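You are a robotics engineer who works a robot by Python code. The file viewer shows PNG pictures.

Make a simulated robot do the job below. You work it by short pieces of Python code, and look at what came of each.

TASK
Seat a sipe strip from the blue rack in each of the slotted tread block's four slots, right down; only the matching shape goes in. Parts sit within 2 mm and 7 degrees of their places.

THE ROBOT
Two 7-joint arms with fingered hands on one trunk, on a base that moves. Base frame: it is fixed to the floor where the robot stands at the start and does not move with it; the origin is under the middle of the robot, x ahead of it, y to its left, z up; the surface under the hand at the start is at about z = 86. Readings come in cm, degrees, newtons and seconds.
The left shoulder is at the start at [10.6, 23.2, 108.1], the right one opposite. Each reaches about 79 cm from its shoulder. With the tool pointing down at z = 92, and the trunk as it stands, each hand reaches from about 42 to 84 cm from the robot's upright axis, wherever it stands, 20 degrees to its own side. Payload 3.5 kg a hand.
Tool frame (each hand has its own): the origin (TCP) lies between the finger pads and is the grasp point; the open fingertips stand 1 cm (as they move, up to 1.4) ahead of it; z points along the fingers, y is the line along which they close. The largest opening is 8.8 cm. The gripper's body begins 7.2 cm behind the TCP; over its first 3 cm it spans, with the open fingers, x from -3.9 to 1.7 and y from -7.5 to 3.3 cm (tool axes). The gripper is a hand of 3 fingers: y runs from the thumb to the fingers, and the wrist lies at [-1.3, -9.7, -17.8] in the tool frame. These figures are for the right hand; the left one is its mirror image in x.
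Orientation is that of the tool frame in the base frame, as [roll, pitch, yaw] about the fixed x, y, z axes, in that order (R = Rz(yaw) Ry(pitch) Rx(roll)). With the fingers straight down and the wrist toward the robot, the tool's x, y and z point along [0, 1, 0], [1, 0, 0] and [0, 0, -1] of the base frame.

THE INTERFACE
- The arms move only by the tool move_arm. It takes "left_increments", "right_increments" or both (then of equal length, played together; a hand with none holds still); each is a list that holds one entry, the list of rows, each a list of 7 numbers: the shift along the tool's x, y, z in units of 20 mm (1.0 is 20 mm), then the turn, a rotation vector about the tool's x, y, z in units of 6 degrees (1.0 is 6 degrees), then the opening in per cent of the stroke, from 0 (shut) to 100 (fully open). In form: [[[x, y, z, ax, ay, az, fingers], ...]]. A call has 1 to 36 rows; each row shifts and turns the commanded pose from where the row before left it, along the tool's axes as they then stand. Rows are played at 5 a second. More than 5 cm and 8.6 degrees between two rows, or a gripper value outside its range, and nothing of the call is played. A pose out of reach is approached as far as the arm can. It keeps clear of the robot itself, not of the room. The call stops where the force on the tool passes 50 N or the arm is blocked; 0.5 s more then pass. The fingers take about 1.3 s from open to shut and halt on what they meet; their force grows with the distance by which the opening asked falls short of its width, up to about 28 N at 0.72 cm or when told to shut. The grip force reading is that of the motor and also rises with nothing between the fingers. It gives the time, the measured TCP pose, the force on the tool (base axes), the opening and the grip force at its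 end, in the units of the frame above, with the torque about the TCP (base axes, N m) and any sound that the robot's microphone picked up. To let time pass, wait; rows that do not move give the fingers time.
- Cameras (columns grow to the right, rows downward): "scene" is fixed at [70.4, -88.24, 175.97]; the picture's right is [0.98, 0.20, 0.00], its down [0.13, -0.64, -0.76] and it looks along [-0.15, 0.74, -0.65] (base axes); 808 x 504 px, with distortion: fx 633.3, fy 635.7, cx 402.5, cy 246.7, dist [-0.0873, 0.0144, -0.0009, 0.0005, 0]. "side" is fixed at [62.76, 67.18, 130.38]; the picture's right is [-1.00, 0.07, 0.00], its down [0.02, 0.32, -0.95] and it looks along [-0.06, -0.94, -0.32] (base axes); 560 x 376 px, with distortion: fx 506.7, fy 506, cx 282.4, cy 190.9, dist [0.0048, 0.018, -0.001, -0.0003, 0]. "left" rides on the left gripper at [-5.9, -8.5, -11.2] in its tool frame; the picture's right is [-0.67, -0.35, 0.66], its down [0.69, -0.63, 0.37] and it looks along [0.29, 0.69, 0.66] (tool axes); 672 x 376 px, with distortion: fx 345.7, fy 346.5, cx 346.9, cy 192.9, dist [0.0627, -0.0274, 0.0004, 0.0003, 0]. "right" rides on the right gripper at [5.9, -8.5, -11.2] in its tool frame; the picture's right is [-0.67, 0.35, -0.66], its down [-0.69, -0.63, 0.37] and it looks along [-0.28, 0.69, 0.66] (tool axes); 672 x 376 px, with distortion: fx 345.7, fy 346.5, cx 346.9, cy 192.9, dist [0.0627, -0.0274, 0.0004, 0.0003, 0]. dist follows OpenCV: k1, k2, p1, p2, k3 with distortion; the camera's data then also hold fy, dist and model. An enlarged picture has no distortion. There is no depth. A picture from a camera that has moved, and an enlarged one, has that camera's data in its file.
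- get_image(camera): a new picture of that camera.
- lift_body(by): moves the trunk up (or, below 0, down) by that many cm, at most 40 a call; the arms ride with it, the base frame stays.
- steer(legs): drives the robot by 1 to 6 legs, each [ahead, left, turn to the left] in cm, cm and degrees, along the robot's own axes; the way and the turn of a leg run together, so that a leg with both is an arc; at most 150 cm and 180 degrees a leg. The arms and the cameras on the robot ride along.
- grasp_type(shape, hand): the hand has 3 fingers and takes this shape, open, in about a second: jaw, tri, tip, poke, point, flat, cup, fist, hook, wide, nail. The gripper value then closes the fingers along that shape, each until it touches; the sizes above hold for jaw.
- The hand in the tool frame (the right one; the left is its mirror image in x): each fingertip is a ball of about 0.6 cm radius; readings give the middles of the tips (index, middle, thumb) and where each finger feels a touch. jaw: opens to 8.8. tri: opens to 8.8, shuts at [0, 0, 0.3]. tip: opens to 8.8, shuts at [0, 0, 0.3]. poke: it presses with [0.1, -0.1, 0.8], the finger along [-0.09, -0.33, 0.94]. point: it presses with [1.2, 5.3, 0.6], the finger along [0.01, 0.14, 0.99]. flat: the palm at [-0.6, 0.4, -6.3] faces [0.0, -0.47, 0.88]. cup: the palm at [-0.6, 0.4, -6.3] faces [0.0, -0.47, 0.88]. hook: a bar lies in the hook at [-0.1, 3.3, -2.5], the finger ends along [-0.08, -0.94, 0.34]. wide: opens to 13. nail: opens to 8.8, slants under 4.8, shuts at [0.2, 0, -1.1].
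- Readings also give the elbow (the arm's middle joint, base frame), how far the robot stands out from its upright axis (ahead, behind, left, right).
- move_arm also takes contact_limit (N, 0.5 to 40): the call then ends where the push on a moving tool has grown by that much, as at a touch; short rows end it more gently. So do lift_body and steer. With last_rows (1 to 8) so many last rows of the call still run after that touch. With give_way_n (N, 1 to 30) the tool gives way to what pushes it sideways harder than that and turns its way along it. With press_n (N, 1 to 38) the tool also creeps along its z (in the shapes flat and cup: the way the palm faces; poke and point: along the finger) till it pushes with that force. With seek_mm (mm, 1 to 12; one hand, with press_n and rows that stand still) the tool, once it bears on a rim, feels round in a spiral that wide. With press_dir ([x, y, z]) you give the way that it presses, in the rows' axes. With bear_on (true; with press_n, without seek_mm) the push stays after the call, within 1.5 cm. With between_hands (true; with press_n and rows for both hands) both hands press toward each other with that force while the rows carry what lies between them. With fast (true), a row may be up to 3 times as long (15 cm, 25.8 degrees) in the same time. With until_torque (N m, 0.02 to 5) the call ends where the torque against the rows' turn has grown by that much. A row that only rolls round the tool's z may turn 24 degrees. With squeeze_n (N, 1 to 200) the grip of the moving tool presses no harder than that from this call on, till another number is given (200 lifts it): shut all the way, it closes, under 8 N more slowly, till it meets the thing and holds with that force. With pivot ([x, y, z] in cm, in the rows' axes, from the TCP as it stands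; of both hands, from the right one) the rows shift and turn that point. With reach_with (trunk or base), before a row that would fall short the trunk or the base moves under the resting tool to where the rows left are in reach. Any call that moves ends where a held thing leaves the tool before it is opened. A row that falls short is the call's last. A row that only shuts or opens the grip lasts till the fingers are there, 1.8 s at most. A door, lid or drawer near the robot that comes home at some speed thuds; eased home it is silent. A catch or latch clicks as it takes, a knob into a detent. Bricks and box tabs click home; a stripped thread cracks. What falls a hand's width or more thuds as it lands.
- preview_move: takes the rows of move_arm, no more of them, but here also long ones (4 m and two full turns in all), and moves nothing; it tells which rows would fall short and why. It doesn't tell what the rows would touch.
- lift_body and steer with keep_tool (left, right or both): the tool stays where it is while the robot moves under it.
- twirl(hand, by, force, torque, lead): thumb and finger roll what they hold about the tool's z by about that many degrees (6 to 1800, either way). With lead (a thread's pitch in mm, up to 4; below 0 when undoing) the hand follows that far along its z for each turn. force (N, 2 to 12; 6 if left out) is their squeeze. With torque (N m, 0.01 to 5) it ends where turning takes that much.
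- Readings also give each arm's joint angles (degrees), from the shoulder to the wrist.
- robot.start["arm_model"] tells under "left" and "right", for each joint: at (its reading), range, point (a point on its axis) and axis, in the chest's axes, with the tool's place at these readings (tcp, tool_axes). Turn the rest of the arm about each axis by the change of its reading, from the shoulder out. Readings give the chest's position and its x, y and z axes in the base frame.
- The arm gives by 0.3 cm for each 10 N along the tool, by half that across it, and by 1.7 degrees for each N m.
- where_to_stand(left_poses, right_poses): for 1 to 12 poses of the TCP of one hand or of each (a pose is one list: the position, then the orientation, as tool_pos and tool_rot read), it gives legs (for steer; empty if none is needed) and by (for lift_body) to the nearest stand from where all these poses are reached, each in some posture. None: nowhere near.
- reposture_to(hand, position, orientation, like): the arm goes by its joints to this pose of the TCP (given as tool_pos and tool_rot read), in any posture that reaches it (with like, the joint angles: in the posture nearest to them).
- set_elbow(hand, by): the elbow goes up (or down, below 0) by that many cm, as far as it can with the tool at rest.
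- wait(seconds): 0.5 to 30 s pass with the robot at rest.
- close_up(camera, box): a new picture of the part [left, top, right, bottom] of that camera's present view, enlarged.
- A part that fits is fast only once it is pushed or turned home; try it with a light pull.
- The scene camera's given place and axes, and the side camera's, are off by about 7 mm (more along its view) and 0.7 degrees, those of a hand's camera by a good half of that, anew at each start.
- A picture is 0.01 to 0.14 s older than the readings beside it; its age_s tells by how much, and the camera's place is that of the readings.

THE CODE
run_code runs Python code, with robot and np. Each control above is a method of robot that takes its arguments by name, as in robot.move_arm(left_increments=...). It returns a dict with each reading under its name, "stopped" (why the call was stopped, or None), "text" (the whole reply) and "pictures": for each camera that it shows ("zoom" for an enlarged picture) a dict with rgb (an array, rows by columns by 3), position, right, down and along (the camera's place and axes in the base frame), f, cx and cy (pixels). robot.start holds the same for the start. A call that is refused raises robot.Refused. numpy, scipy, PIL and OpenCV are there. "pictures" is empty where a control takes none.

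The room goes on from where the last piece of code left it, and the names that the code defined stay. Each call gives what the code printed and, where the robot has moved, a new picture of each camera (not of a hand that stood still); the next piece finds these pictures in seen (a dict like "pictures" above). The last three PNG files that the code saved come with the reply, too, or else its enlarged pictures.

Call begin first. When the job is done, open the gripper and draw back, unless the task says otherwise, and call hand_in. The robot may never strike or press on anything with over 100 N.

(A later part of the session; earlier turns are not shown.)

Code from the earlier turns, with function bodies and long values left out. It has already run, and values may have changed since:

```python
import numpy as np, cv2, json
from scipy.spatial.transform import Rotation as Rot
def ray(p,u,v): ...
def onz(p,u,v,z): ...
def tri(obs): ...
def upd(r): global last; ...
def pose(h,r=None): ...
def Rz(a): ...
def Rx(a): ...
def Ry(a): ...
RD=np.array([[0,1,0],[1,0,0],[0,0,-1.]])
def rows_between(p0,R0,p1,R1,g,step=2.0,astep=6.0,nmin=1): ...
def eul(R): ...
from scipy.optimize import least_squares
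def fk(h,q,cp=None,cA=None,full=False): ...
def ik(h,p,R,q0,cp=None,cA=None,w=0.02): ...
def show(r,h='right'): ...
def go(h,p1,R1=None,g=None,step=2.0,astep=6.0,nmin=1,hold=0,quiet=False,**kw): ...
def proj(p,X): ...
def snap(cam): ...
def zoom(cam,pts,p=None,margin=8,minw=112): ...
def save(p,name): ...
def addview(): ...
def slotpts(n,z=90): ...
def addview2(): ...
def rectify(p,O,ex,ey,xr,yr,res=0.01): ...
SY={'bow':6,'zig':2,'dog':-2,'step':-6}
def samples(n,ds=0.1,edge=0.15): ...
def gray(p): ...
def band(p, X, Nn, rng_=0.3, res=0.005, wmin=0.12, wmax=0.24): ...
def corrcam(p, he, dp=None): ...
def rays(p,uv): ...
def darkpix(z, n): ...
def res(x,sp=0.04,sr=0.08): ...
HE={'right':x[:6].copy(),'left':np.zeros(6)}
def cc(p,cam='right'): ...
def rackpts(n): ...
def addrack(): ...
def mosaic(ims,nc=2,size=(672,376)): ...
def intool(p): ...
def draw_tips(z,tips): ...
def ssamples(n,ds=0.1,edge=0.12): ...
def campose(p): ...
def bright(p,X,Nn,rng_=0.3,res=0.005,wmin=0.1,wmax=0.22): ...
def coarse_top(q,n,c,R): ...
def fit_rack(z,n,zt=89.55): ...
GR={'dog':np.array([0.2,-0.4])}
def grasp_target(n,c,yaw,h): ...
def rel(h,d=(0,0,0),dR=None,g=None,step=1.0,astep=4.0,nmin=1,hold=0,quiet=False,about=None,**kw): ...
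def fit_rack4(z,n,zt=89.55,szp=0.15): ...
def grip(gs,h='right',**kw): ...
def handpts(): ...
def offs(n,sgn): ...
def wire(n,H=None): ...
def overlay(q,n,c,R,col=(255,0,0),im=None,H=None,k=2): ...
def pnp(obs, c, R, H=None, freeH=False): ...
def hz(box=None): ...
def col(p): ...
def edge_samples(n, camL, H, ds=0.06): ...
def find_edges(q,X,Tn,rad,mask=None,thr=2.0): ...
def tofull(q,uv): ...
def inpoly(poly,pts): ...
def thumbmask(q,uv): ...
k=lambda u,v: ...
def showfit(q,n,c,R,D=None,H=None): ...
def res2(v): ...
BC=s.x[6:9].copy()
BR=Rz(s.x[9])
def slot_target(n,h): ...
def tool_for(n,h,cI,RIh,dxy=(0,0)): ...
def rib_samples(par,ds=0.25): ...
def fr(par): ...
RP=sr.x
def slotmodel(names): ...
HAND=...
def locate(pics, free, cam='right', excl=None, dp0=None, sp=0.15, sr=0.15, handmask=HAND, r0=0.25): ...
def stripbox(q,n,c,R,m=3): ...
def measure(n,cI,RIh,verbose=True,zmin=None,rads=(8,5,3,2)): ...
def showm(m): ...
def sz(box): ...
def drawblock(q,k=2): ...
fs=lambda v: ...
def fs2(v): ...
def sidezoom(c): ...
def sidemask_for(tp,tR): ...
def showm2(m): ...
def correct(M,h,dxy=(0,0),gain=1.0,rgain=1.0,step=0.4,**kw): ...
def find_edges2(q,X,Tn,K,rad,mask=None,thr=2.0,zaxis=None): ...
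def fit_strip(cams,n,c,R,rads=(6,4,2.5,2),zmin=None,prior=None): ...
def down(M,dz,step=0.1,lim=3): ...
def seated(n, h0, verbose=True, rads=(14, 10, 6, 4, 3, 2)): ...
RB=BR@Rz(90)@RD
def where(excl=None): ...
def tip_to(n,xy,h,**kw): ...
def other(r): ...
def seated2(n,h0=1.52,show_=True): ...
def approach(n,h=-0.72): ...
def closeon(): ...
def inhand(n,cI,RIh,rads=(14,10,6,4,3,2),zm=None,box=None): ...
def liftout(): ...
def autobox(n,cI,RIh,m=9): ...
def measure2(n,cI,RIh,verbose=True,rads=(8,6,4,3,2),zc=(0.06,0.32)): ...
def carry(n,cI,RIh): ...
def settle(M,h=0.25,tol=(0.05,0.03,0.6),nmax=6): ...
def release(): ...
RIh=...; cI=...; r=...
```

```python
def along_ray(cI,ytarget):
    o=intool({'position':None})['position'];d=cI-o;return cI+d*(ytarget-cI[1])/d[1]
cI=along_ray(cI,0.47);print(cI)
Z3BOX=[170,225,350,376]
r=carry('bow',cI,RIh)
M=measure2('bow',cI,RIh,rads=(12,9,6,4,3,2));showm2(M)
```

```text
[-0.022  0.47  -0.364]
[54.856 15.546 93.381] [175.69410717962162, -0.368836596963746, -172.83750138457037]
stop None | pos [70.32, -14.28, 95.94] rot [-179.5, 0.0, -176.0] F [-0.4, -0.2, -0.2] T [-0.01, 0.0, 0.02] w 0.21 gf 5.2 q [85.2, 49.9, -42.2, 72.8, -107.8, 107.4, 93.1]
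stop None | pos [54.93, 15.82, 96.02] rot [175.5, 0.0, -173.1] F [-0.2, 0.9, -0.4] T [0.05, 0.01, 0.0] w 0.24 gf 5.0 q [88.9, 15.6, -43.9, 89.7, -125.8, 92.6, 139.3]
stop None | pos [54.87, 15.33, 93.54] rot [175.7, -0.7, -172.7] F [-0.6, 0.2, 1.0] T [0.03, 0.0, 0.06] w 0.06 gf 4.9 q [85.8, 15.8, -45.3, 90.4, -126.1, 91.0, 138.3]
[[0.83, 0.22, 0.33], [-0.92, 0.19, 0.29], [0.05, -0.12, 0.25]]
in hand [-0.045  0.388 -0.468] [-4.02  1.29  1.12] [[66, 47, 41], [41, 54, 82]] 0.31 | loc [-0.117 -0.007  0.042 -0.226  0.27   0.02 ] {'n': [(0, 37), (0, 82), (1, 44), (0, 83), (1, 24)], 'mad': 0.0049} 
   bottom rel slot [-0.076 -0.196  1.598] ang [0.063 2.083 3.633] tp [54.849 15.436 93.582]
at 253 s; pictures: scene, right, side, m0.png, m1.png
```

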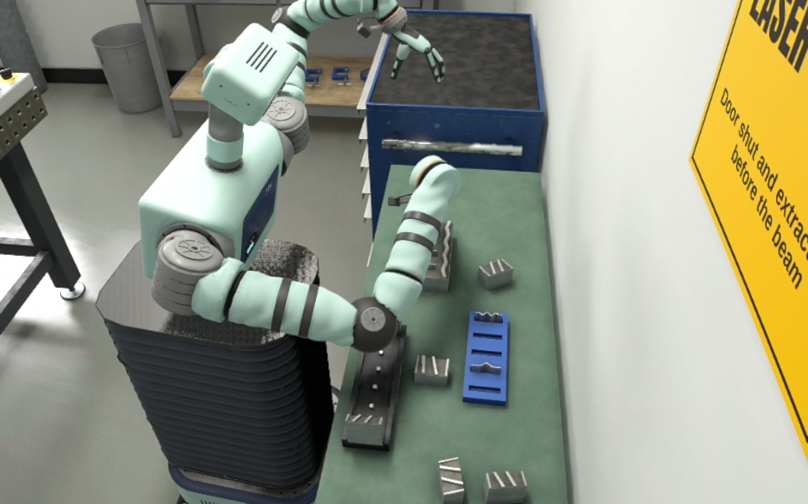

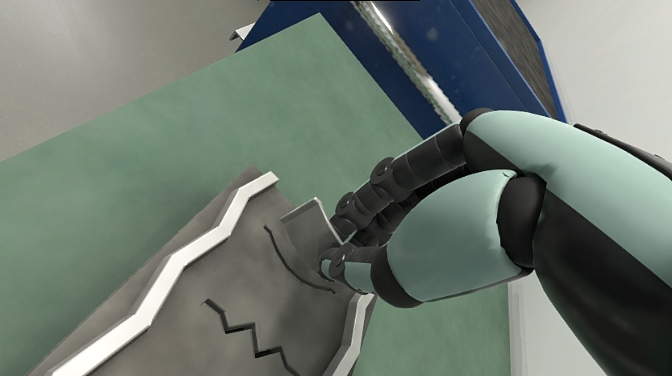

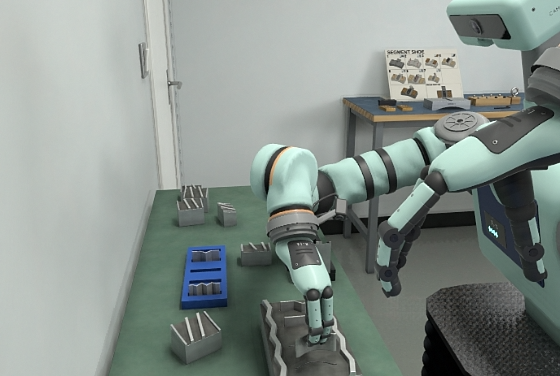

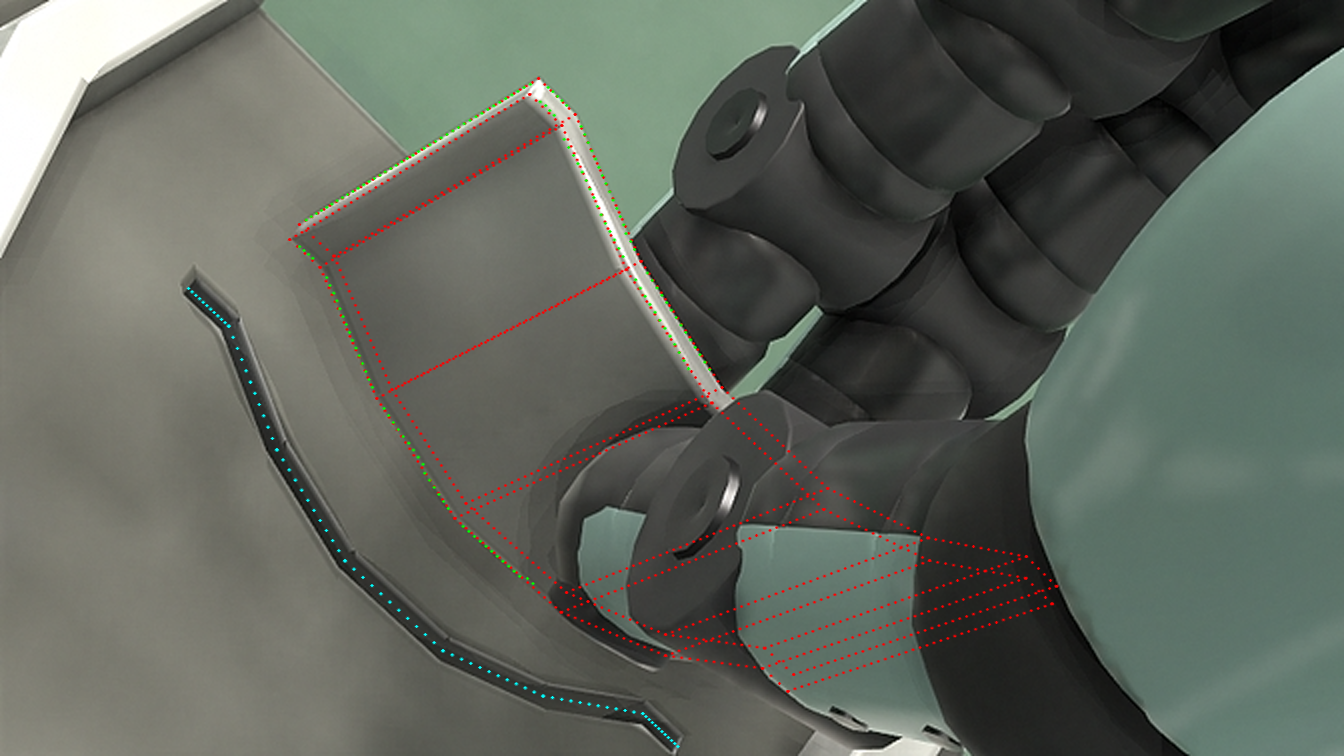

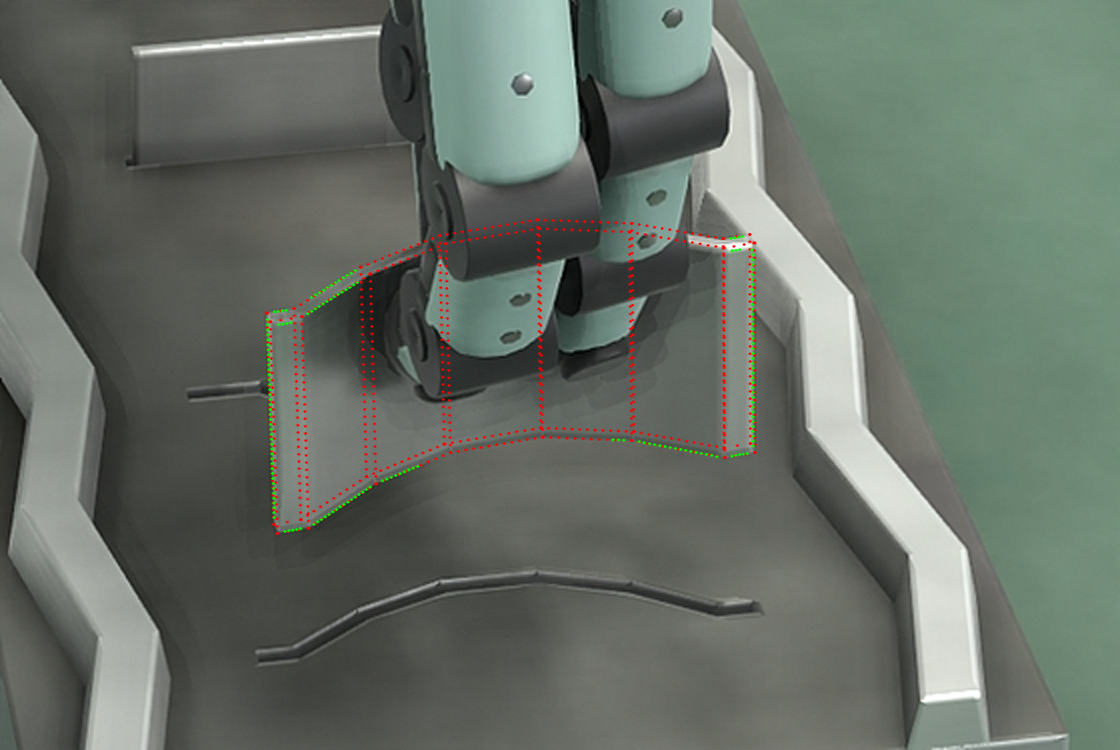

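```python
r=correct(M,0.7,contact_limit=3)
M=measure2('bow',M['cI'],M['RI'])
r=correct(M,0.3,contact_limit=3)
M,ok=settle(M);print(ok);showm2(M)
```

```text
-> None meanF [-0.22, 0.27, -0.34] T [-0.02, 0.01, 0.02] w 0.17 5.1
in hand [-0.086  0.361 -0.484] [-4.99  0.66 -0.65] [[64, 47, 41], [48, 45, 82]] 0.31 | loc [ 0.122 -0.044  0.164 -0.109  0.314  0.193] {'n': [(0, 34), (0, 72), (1, 43), (0, 74), (1, 26)], 'mad': 0.0047} 
   bottom rel slot [ 0.09  -0.013  0.732] ang [-0.709 -0.387 -1.636] tp [54.843 15.683 92.7  ]
-> None meanF [-0.13, -0.06, -0.3] T [0.01, 0.0, -0.02] w 0.17 4.7
  bot [-0.053 -0.079  0.24 ] ang [-0.488 -0.155 -0.403] cI [-0.082  0.332 -0.506] tp [54.725 15.629 92.187]
-> None meanF [-0.08, 0.09, -0.79] T [0.01, 0.05, 0.01] w 0.13 4.9
  bot [-0.033 -0.024  0.181] ang [-0.043 -0.666 -0.513] cI [-0.06   0.29  -0.518] tp [54.737 15.708 92.12 ]
True
at 256 s; pictures: scene, right, side, m0.png, m1.png
```

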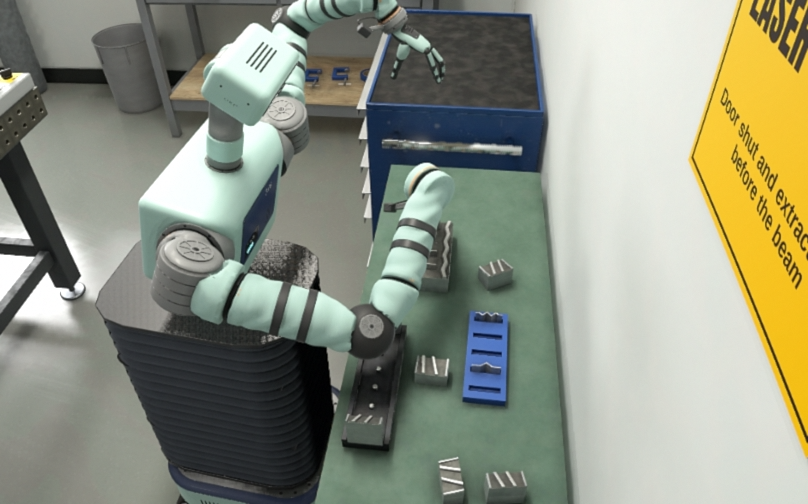

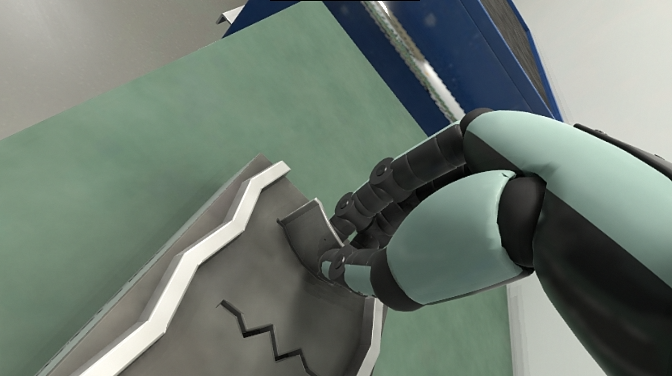

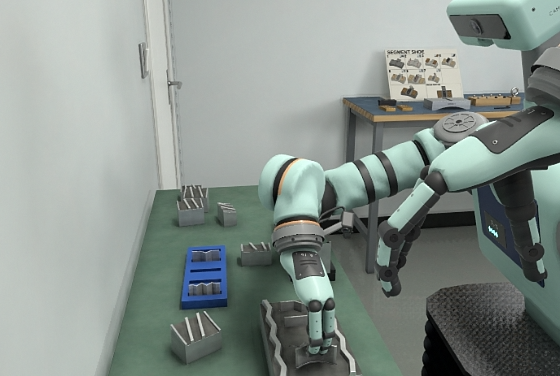

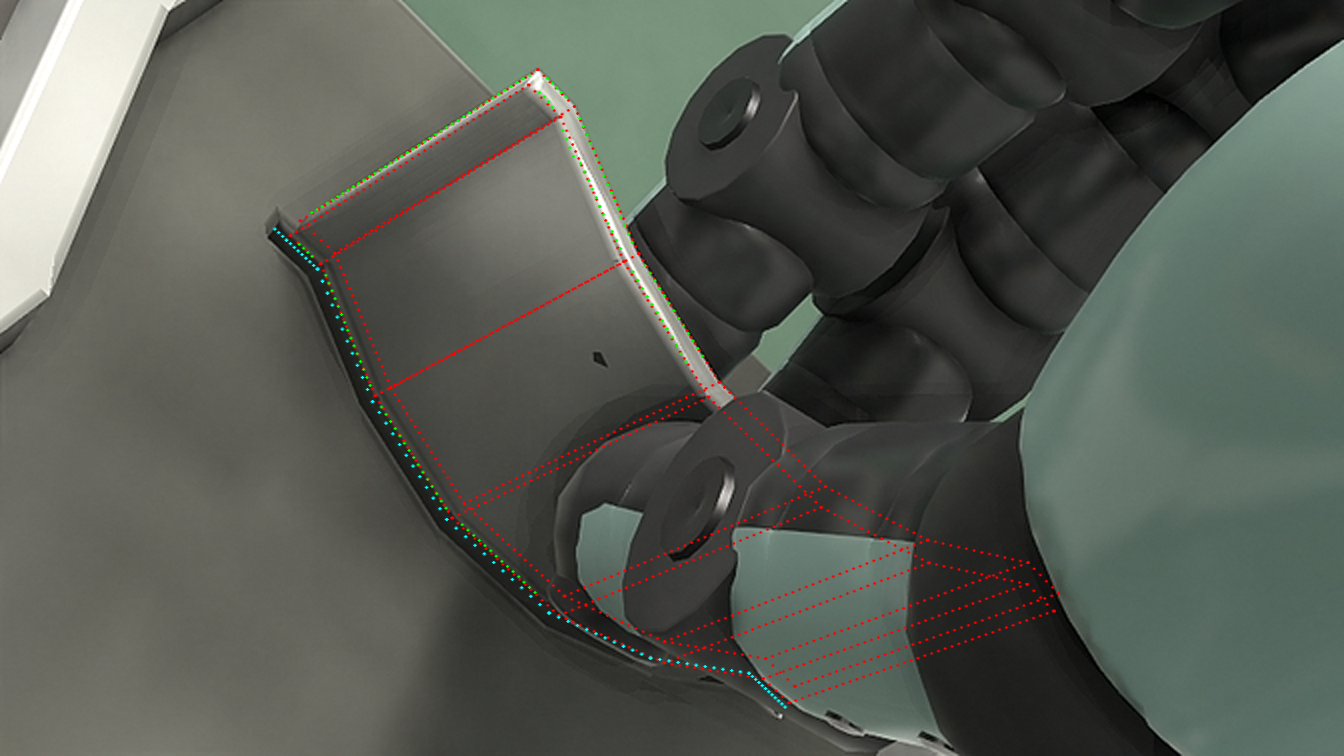

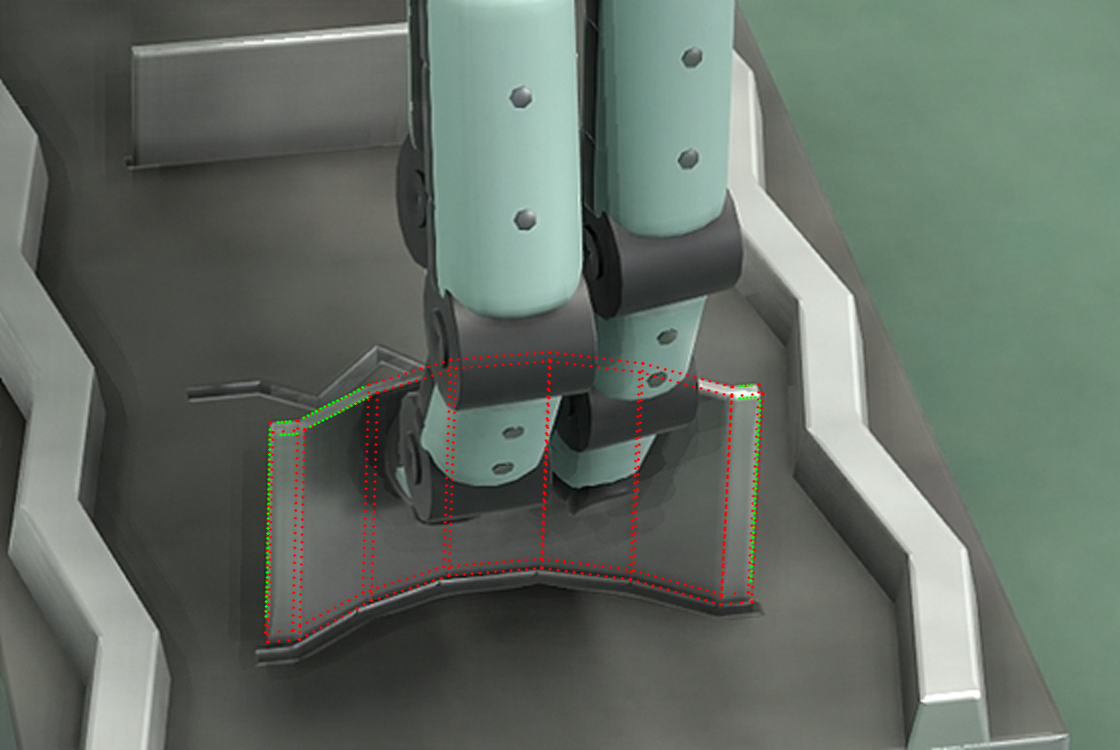

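```python
r=correct(M,-0.15,gain=0.7,rgain=0.5,step=0.08,contact_limit=2.5)
M=measure2('bow',M['cI'],M['RI'],rads=(6,4,3,2),zc=(0.12,0.32));showm2(M)
```

```text
-> None meanF [-0.07, -0.16, -0.11] T [-0.01, -0.01, -0.02] w 0.15 4.8
in hand [-0.058  0.285 -0.512] [-6.43  0.67 -0.91] [[65, 0, 39], [48, 0, 70]] 0.22 | loc [-0.013  0.117  0.053 -0.777 -0.026 -0.105] {'n': [(1, 3), (0, 43), (1, 41), (0, 43), (1, 23)], 'mad': 0.0048} 
   bottom rel slot [-0.047 -0.055 -0.051] ang [-2.089  0.246 -0.219] tp [54.757 15.77  91.894]
at 258 s; pictures: scene, side, m0.png, m1.png
```

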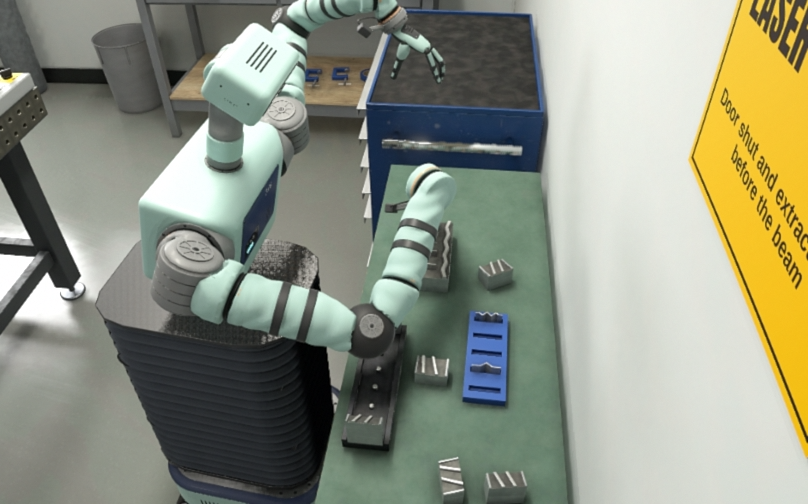

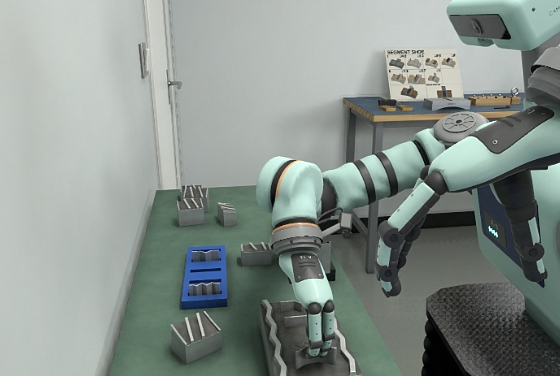

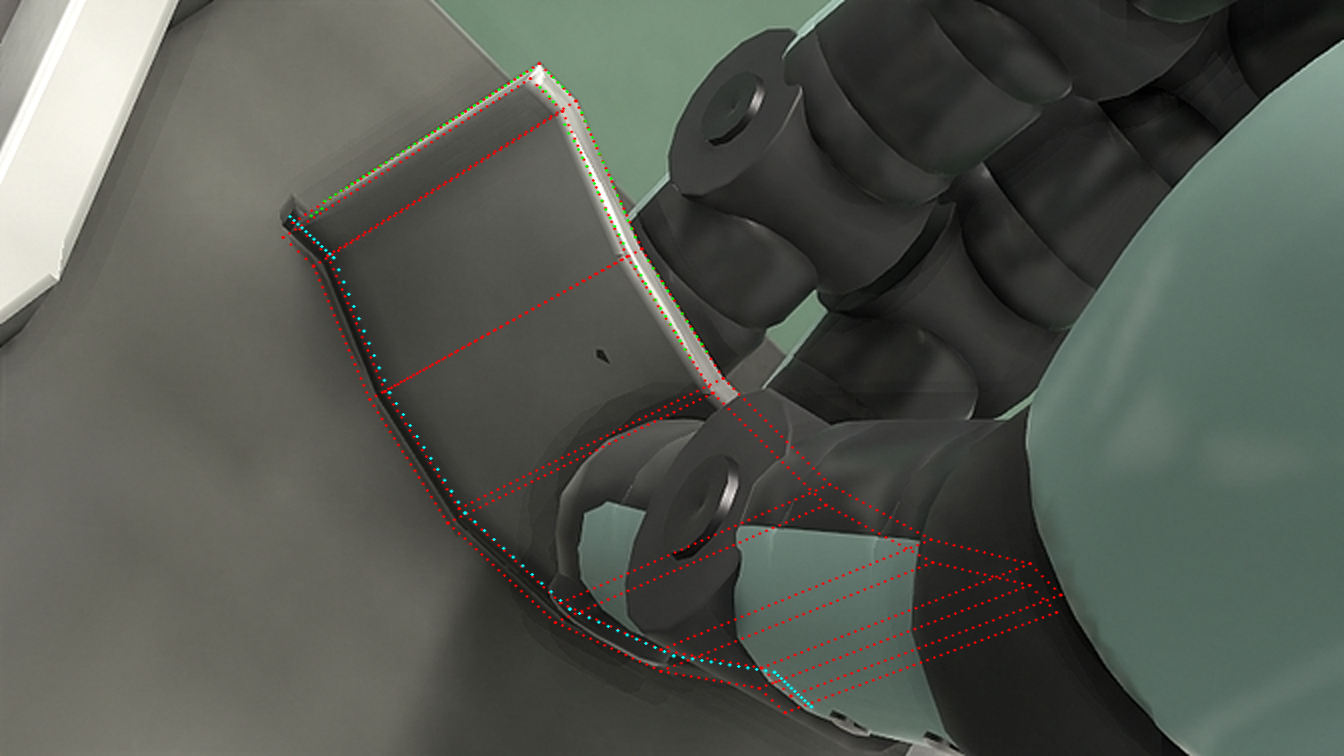

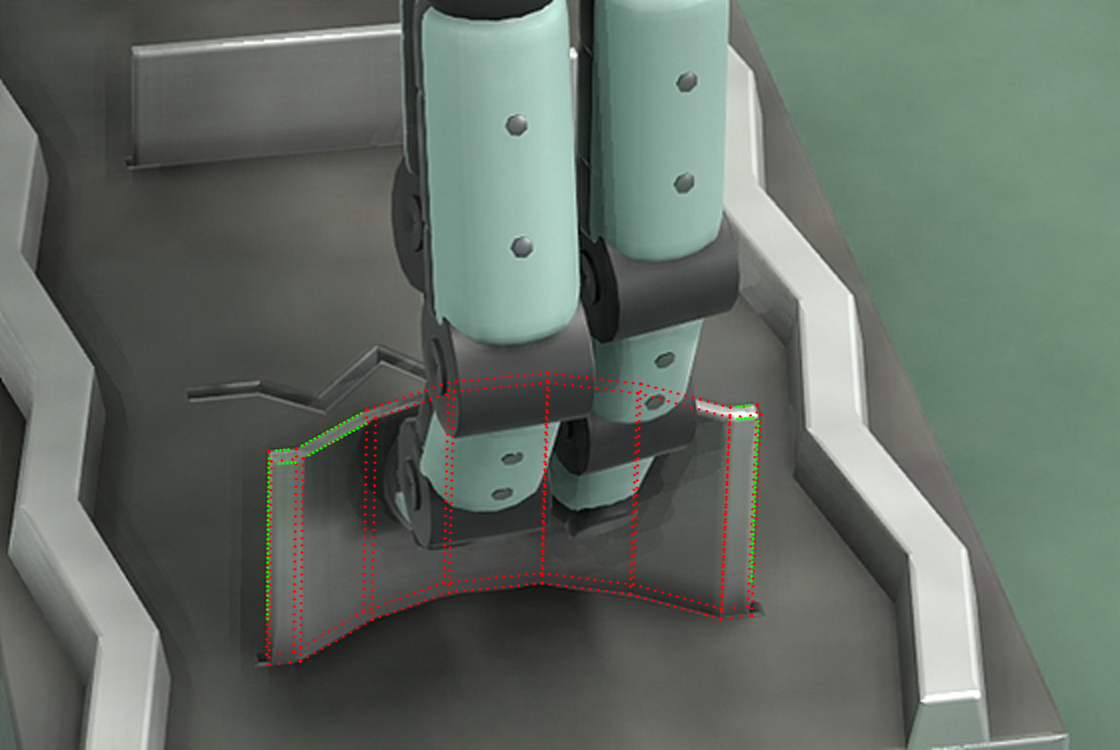

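```python
r=rel('right',[0,0,-0.3],step=0.08,hold=3,contact_limit=2.5);print(r['right_mean force'])
M=measure2('bow',M['cI'],M['RI'],rads=(6,4,3,2),zc=(0.12,0.2));showm2(M)
```

```text
stop None | pos [54.79, 15.59, 91.61] rot [175.0, 0.6, -174.4] F [-0.2, 1.1, 0.5] T [0.04, -0.04, 0.02] w 0.17 gf 4.9 q [82.9, 15.6, -46.5, 92.5, -129.2, 88.1, 140.8]
[0.05, -0.21, -0.28]
in hand [-0.056  0.272 -0.517] [-5.75  0.57 -1.01] [[65, 0, 33], [48, 0, 63]] 0.21 | loc [-0.157  0.109  0.246 -0.733  0.032 -0.092] {'n': [(1, 4), (0, 44), (1, 41), (0, 45), (1, 21)], 'mad': 0.0061} 
   bottom rel slot [-0.031 -0.124 -0.379] ang [-1.397  0.129 -0.314] tp [54.777 15.686 91.563]
at 260 s; pictures: scene, right, side, m0.png, m1.png
```

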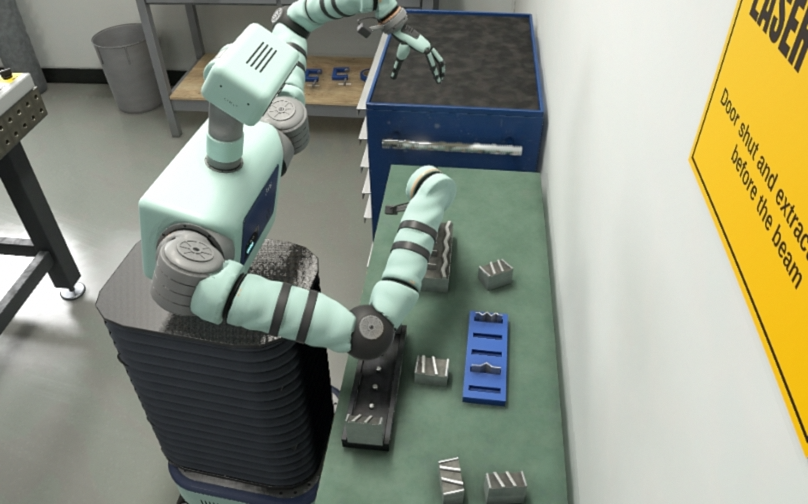

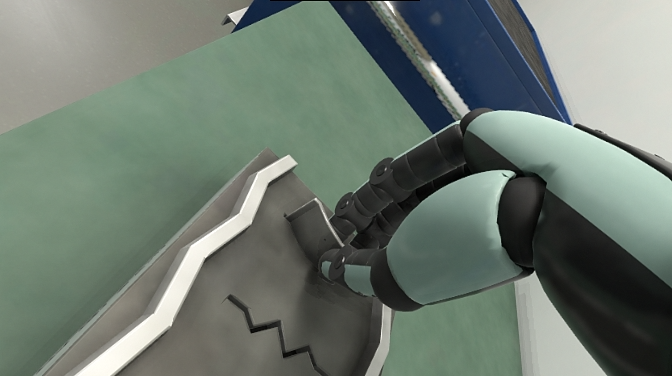

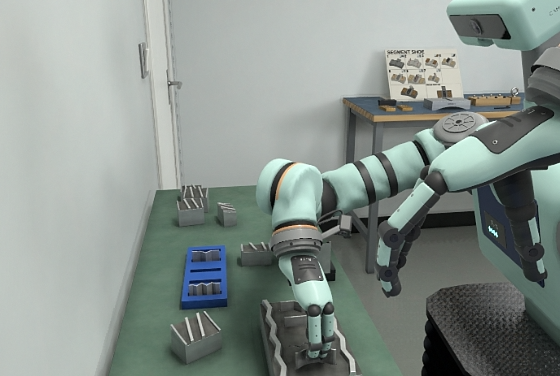

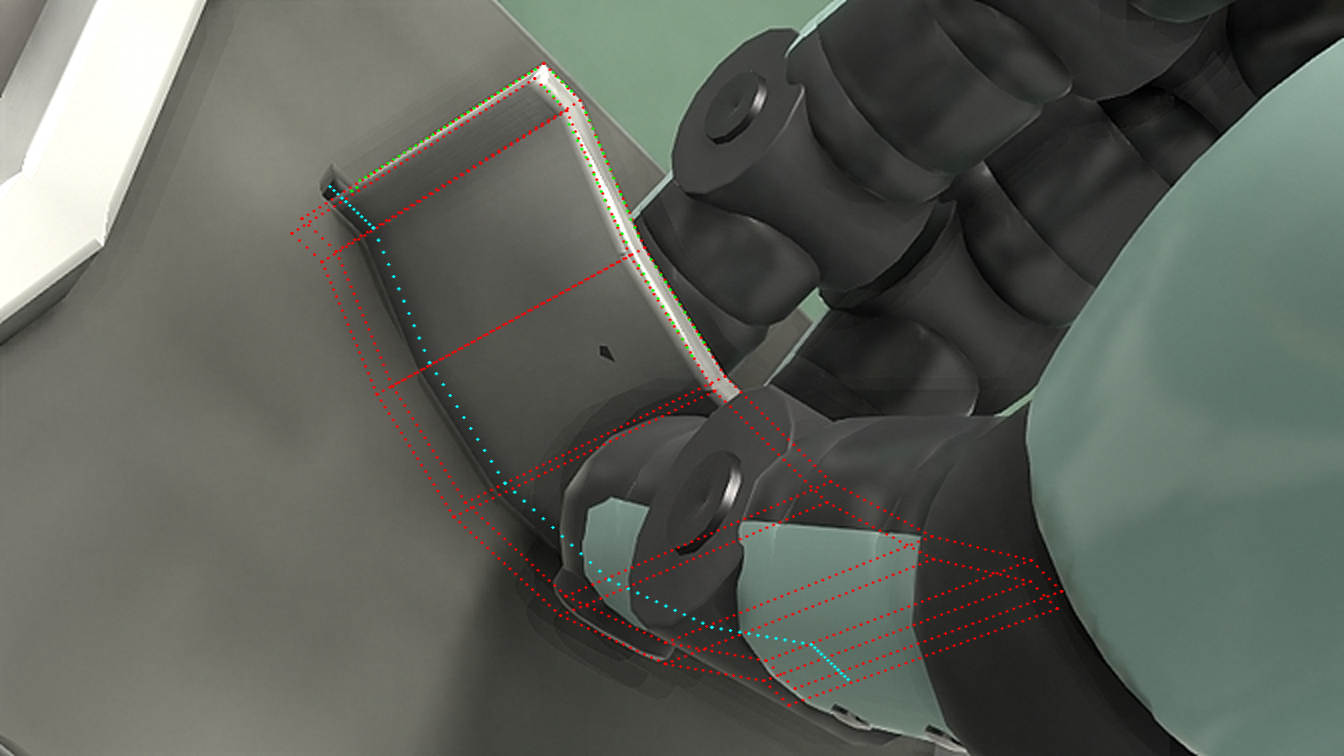

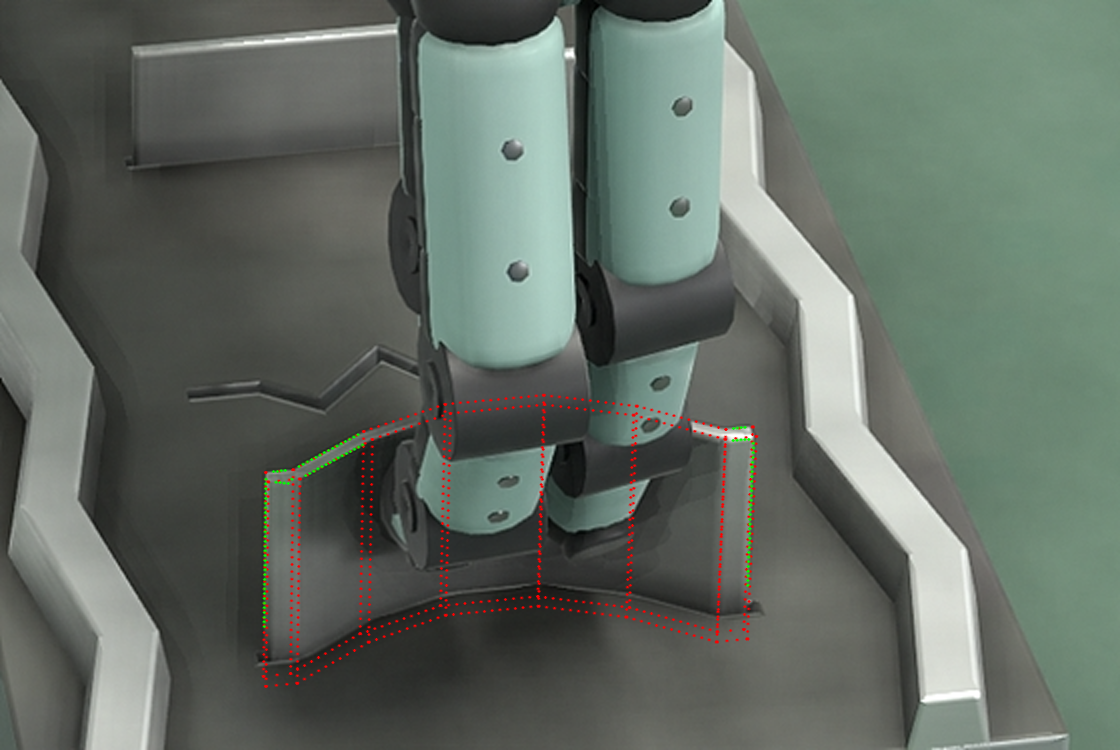

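```python
r=rel('right',[0,0,-0.35],step=0.08,hold=3,contact_limit=2.5);print(r['right_mean force'],r.get('right_touch'))
if not r['stopped']:
    release();FREE=['zig']
    r=rel('right',[0,-3,1],hold=2)
    a,b=seated2('bow');save(a,'m0');save(b,'m1')
```

```text
stop None | pos [54.85, 15.64, 91.19] rot [175.0, 0.6, -174.4] F [-0.1, 0.1, -0.2] T [0.02, 0.0, 0.0] w 0.17 gf 4.7 q [82.4, 15.6, -46.7, 92.4, -129.3, 87.8, 140.6]
[-0.09, 0.28, -0.28] [[0.89, 0.06, 0.36], [-0.92, 0.08, 0.35], [0.07, -0.2, 0.2]]
stop None | pos [54.85, 15.64, 91.19] rot [175.0, 0.6, -174.4] F [1.2, -0.2, 0.5] T [-0.01, 0.01, -0.01] w 1.59 gf 0.0 q [82.4, 15.6, -46.7, 92.4, -129.3, 87.8, 140.6]
{'right_mean force': [0.03, 0.08, 0.07], 'right_fingertips': [[0.68, 1.31, 0.42], [-0.69, 1.34, 0.3], [0.08, -1.4, 0.25]]} []
[]
stop None | pos [54.87, 15.59, 93.92] rot [175.0, 0.6, -174.4] F [1.0, 0.5, 0.1] T [-0.02, 0.0, 0.0] w 1.6 gf 0.0 q [85.6, 16.0, -45.2, 92.2, -127.9, 90.0, 141.2]
stop None | pos [56.5, 15.71, 95.52] rot [175.0, 0.5, -174.3] F [0.3, -0.6, -0.8] T [0.0, 0.02, -0.01] w 1.6 gf 0.0 q [88.3, 15.9, -44.1, 87.9, -125.8, 90.8, 138.4]
stop None | pos [56.32, 12.76, 96.49] rot [175.0, 0.5, -174.3] F [0.2, 0.4, -0.6] T [0.01, -0.02, -0.01] w 1.6 gf 0.0 q [87.0, 20.6, -42.5, 93.0, -124.3, 92.9, 138.2]
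bow top [0.006 0.017 1.516] bottom [-0.006 -0.005 -0.984] ang [-0.51   0.265 -0.195] [[173, 0, 40], [173, 0, 42]] 0.37 0.0042
at 268 s; pictures: scene, right, side, m0.png, m1.png
```

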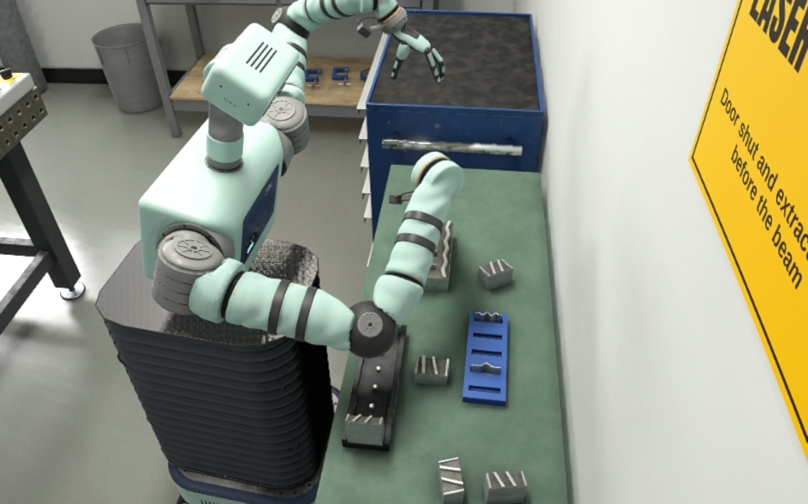

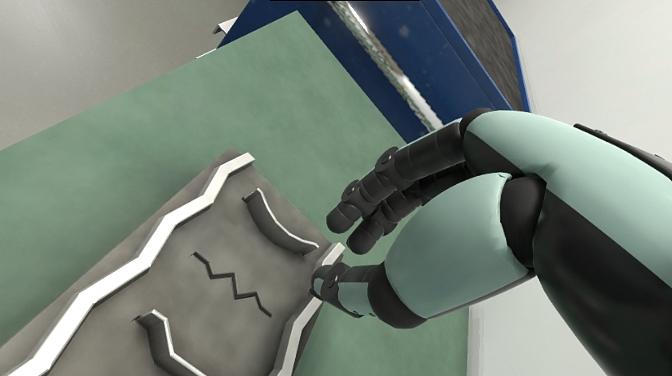

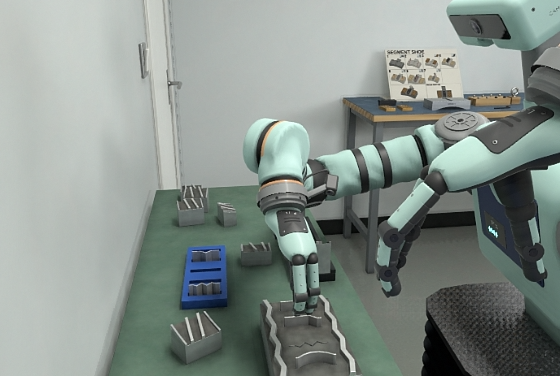

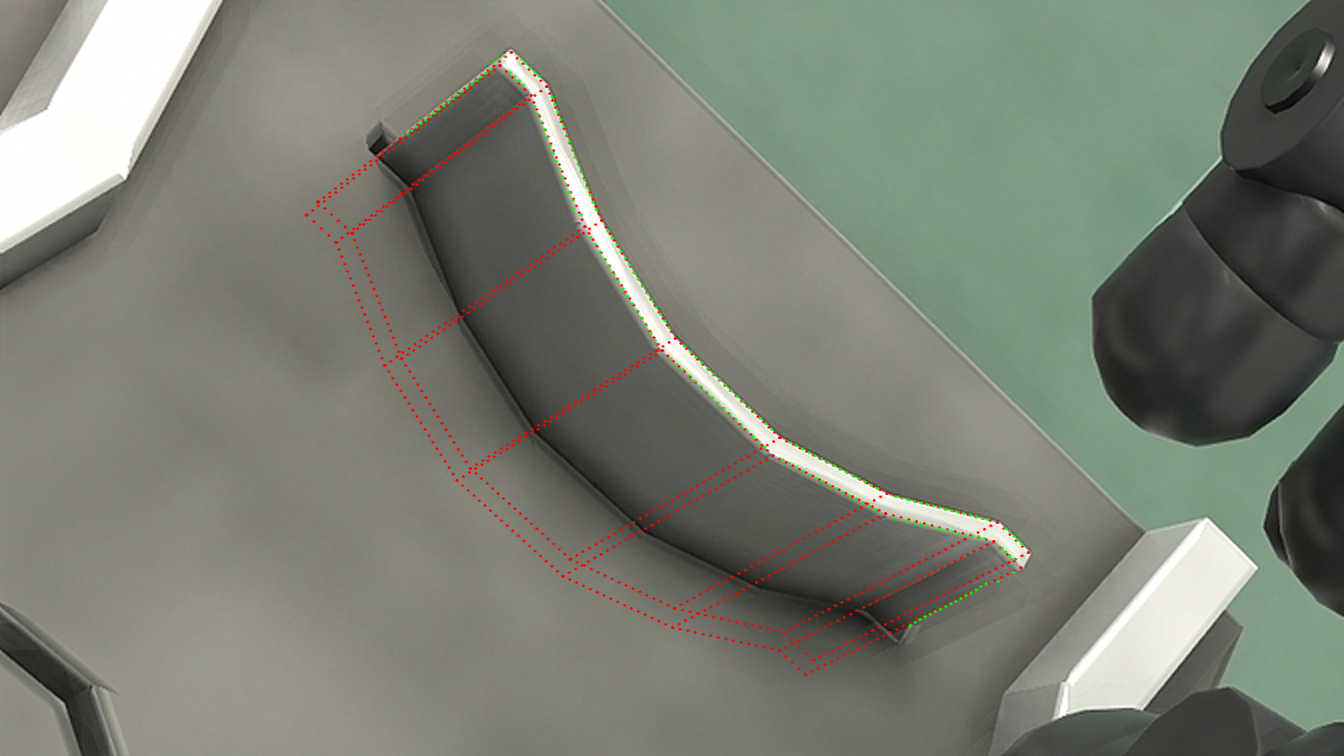

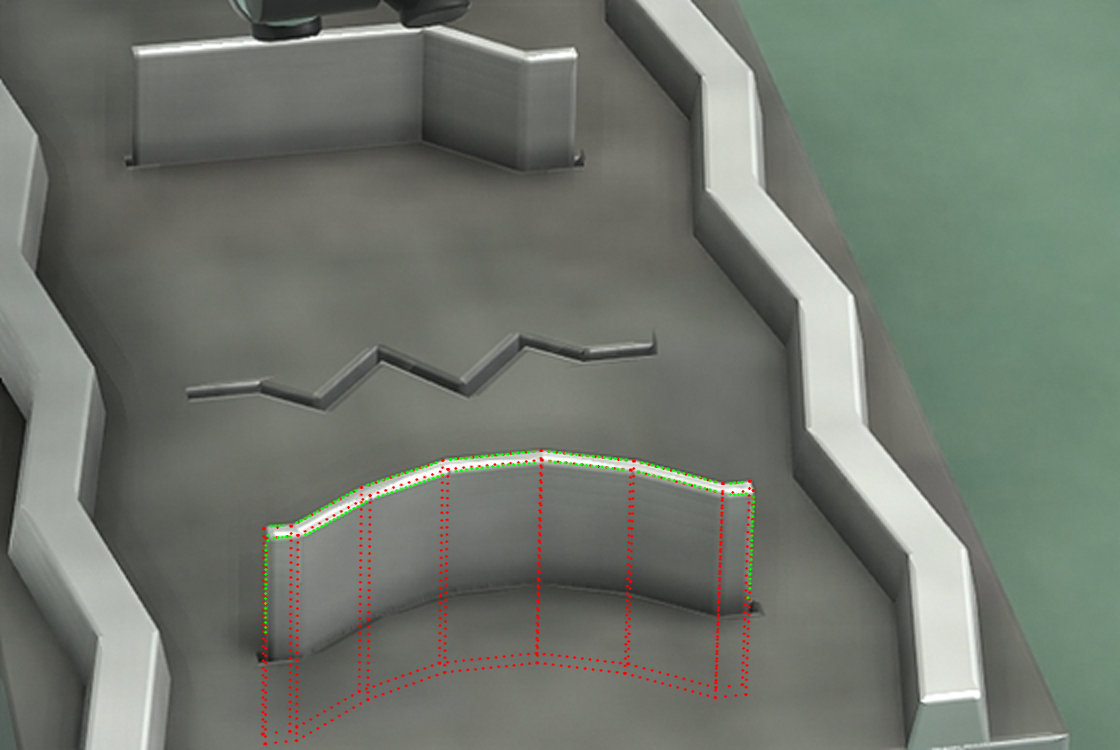

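```python
r=go('right',[57.5,8.5,96.5],RB,hold=2)
LM={}
def store(n):
    z2=hz([120,110,400,376]);dp,li=locate([z2],FREE);c=BC+BR@[0,SY[n],1.5]
    p=corrcam(z2,HE['right'],dp)
    uv=tofull(p,proj(p,[c+BR@np.array([a,b,h]) for a in(-2.6,2.6) for b in(-.5,.5) for h in(0,-1.5)]));lo=uv.min(0)-4;hi=uv.max(0)+4
    qw=corrcam(hz([int(max(0,lo[0])),int(max(0,lo[1])),int(min(672,hi[0])),int(min(376,hi[1]))]),HE['right'],dp);qs=sidezoom(BC+BR@[0,SY[n],2.4])
    c,R,info,D=fit_strip([(qw,lambda q,uv:inpoly(HAND,tofull(q,uv)),1),(qs,None,1.3)],n,c,BR,rads=(8,6,4,3,2),zmin=[BC[2]+0.2]*2)
    print(n,BR.T@(c-BC)-[0,SY[n],0],np.degrees(Rot.from_matrix(BR.T@R).as_rotvec()),info['mad'],dp)
    P,N=ssamples(n);LM[n]=(c+np.c_[P,np.zeros(len(P))]@R.T,np.c_[N,np.zeros(len(P))]@R.T)
store('dog');store('bow')
def locate(pics,free,cam='right',excl=None,dp0=None,sp=0.15,sr=0.1,handmask=HAND,r0=0.25):
    dp=np.zeros(6) if dp0 is None else dp0.copy();Ps,Ns=slotmodel(free);Pr,Nr=rib_samples(RP)
    sets=[(BC+Ps@BR.T,Ns@BR.T,0),(BC+Pr@BR.T,Nr@BR.T,1)]+[(a,b,2) for a,b in LM.values()]
    for it,(rs,tol) in enumerate([(r0+0.1,r0),(0.18,0.07),(0.16,0.04)]):
        O=[]
        for z in pics:
            q=corrcam(z,HE[cam],dp)
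            for X,Nn,kind in sets:
                if not len(X): continue
                uv=proj(q,X);h,w=q['rgb'].shape[:2]
                ok=(uv[:,0]>3)&(uv[:,1]>3)&(uv[:,0]<w-3)&(uv[:,1]<h-3)
                uf=tofull(q,uv) if 'dist' not in q else uv
                if handmask is not None: ok&=~inpoly(handmask,uf)
                if excl is not None: ok&=~inpoly(excl,uf)
                X=X[ok];Nn=Nn[ok]
                if not len(X): continue
                gray(z);q['g']=z['g']
                if kind==0: b=band(q,X,Nn,rs);ok=np.isfinite(b[:,0])&(b[:,2]>0.012)
                elif kind==1: b=bright(q,X,Nn,rs+0.25,res=0.01,wmin=0.52,wmax=0.68);ok=np.isfinite(b[:,0])&(b[:,2]>3)
                else: b=bright(q,X,Nn,rs,wmin=0.12,wmax=0.19);ok=np.isfinite(b[:,0])&(b[:,2]>1.5)
                ok&=abs(np.nan_to_num(b[:,0],nan=9))<tol
                if ok.sum(): O.append((z,X[ok],Nn[ok],proj(q,X[ok]+Nn[ok]*b[ok,:1]),kind))
        def f(v):
            o=[]
            for z,X,Nn,uv,kind in O:
                q=corrcam(z,HE[cam],v);d=rays(q,uv);Y=q['position']+d*((X[:,2:]-q['position'][2])/d[:,2:])
                o.append(((Y-X)*Nn).sum(1)/(0.015,0.03,0.02)[kind])
            return np.r_[np.concatenate(o),3*v/[sp,sp,sp,sr,sr,sr]*[1/3,1/3,1/3,1,1,1]]
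        s_=least_squares(f,dp,loss='soft_l1',f_scale=3 if it==0 else 1);dp=s_.x
    return dp,dict(n=[(k,len(X)) for z,X,Nn,uv,k in O],mad=round(float(np.median(abs(s_.fun)))*0.02,4))
print(locate([hz([120,110,400,376])],FREE))
r=go('right',[64,-2,98],Rz(93.5)@RD,g=23)
GR['zig']=np.array([-0.4,-0.02])
cI,RIh=approach('zig',h=-0.74)
```

```text
stop None | pos [57.58, 8.33, 96.42] rot [180.0, 0.5, -175.3] F [-0.8, 0.6, 0.1] T [0.0, -0.04, 0.02] w 1.6 gf 0.1 q [87.9, 26.8, -43.5, 94.9, -122.5, 97.4, 135.7]
dog [0.002 0.011 1.488] [0.16  0.196 0.049] 0.23 [-0.016 -0.098 -0.129  0.185 -0.001 -0.159]
bow [0.006 0.012 1.513] [-0.36   0.346 -0.276] 0.34 [-0.016 -0.086 -0.125  0.155  0.003 -0.168]
(array([-0.005, -0.074, -0.044,  0.009,  0.029, -0.175]), {'n': [(0, 49), (1, 63), (2, 47), (2, 40)], 'mad': 0.0062})
stop None | pos [63.84, -2.11, 97.99] rot [179.9, -0.2, -176.8] F [-0.1, -0.2, 0.7] T [0.01, -0.02, 0.0] w 2.05 gf 0.0 q [86.6, 40.1, -40.0, 88.4, -113.6, 102.1, 119.1]
stop None | pos [69.76, -5.7, 94.16] rot [-179.7, 0.0, -176.0] F [0.2, -0.1, -0.6] T [-0.01, -0.01, 0.0] w 2.05 gf 0.0 q [86.3, 39.8, -43.4, 73.5, -111.5, 101.0, 103.5]
stop None | pos [69.49, -5.54, 92.21] rot [179.9, 0.1, -176.7] F [0.3, -0.1, -0.1] T [-0.03, 0.02, 0.01] w 2.05 gf 0.1 q [83.5, 39.8, -43.1, 75.6, -111.9, 98.7, 105.0]
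[69.956 -5.542 89.497] 3.17 [np.int64(47), np.float64(0.005483219535853096)] move [ 0.194 -0.22  -1.747]
stop None | pos [69.36, -5.74, 90.42] rot [180.0, -0.2, -177.1] F [0.7, -0.2, 0.4] T [-0.02, 0.02, 0.02] w 2.05 gf 0.0 q [80.8, 38.7, -41.9, 75.6, -114.2, 98.3, 104.5]
[69.877 -5.676 89.41 ] 3.42 [np.int64(48), np.float64(0.004125887927323328)] move [ 0.118 -0.075 -1.428]
stop None | pos [69.41, -5.9, 89.06] rot [-179.9, 0.2, -176.6] F [-0.5, -0.4, -0.1] T [0.0, 0.04, 0.01] w 2.05 gf 0.0 q [79.5, 38.2, -42.3, 75.3, -114.4, 96.9, 103.6]
[70.    -5.637 89.463] 3.38 [np.int64(57), np.float64(0.003800719306050997)] move [ 0.058 -0.002 -0.214]
stop None | pos [69.66, -5.81, 88.89] rot [-179.9, 0.2, -176.6] F [0.5, -0.6, -0.3] T [-0.01, 0.0, -0.02] w 2.05 gf 0.1 q [79.5, 38.2, -42.3, 74.9, -114.3, 96.9, 103.3]
left over [-0.094  0.049 -0.015] [ 0.018  0.211 -0.094] None [[0.72, 1.56, 0.3], [-0.71, 1.57, 0.34], [-0.02, -1.67, 0.15]]
at 277 s; pictures: scene, right, side, m0.png, m1.png
```

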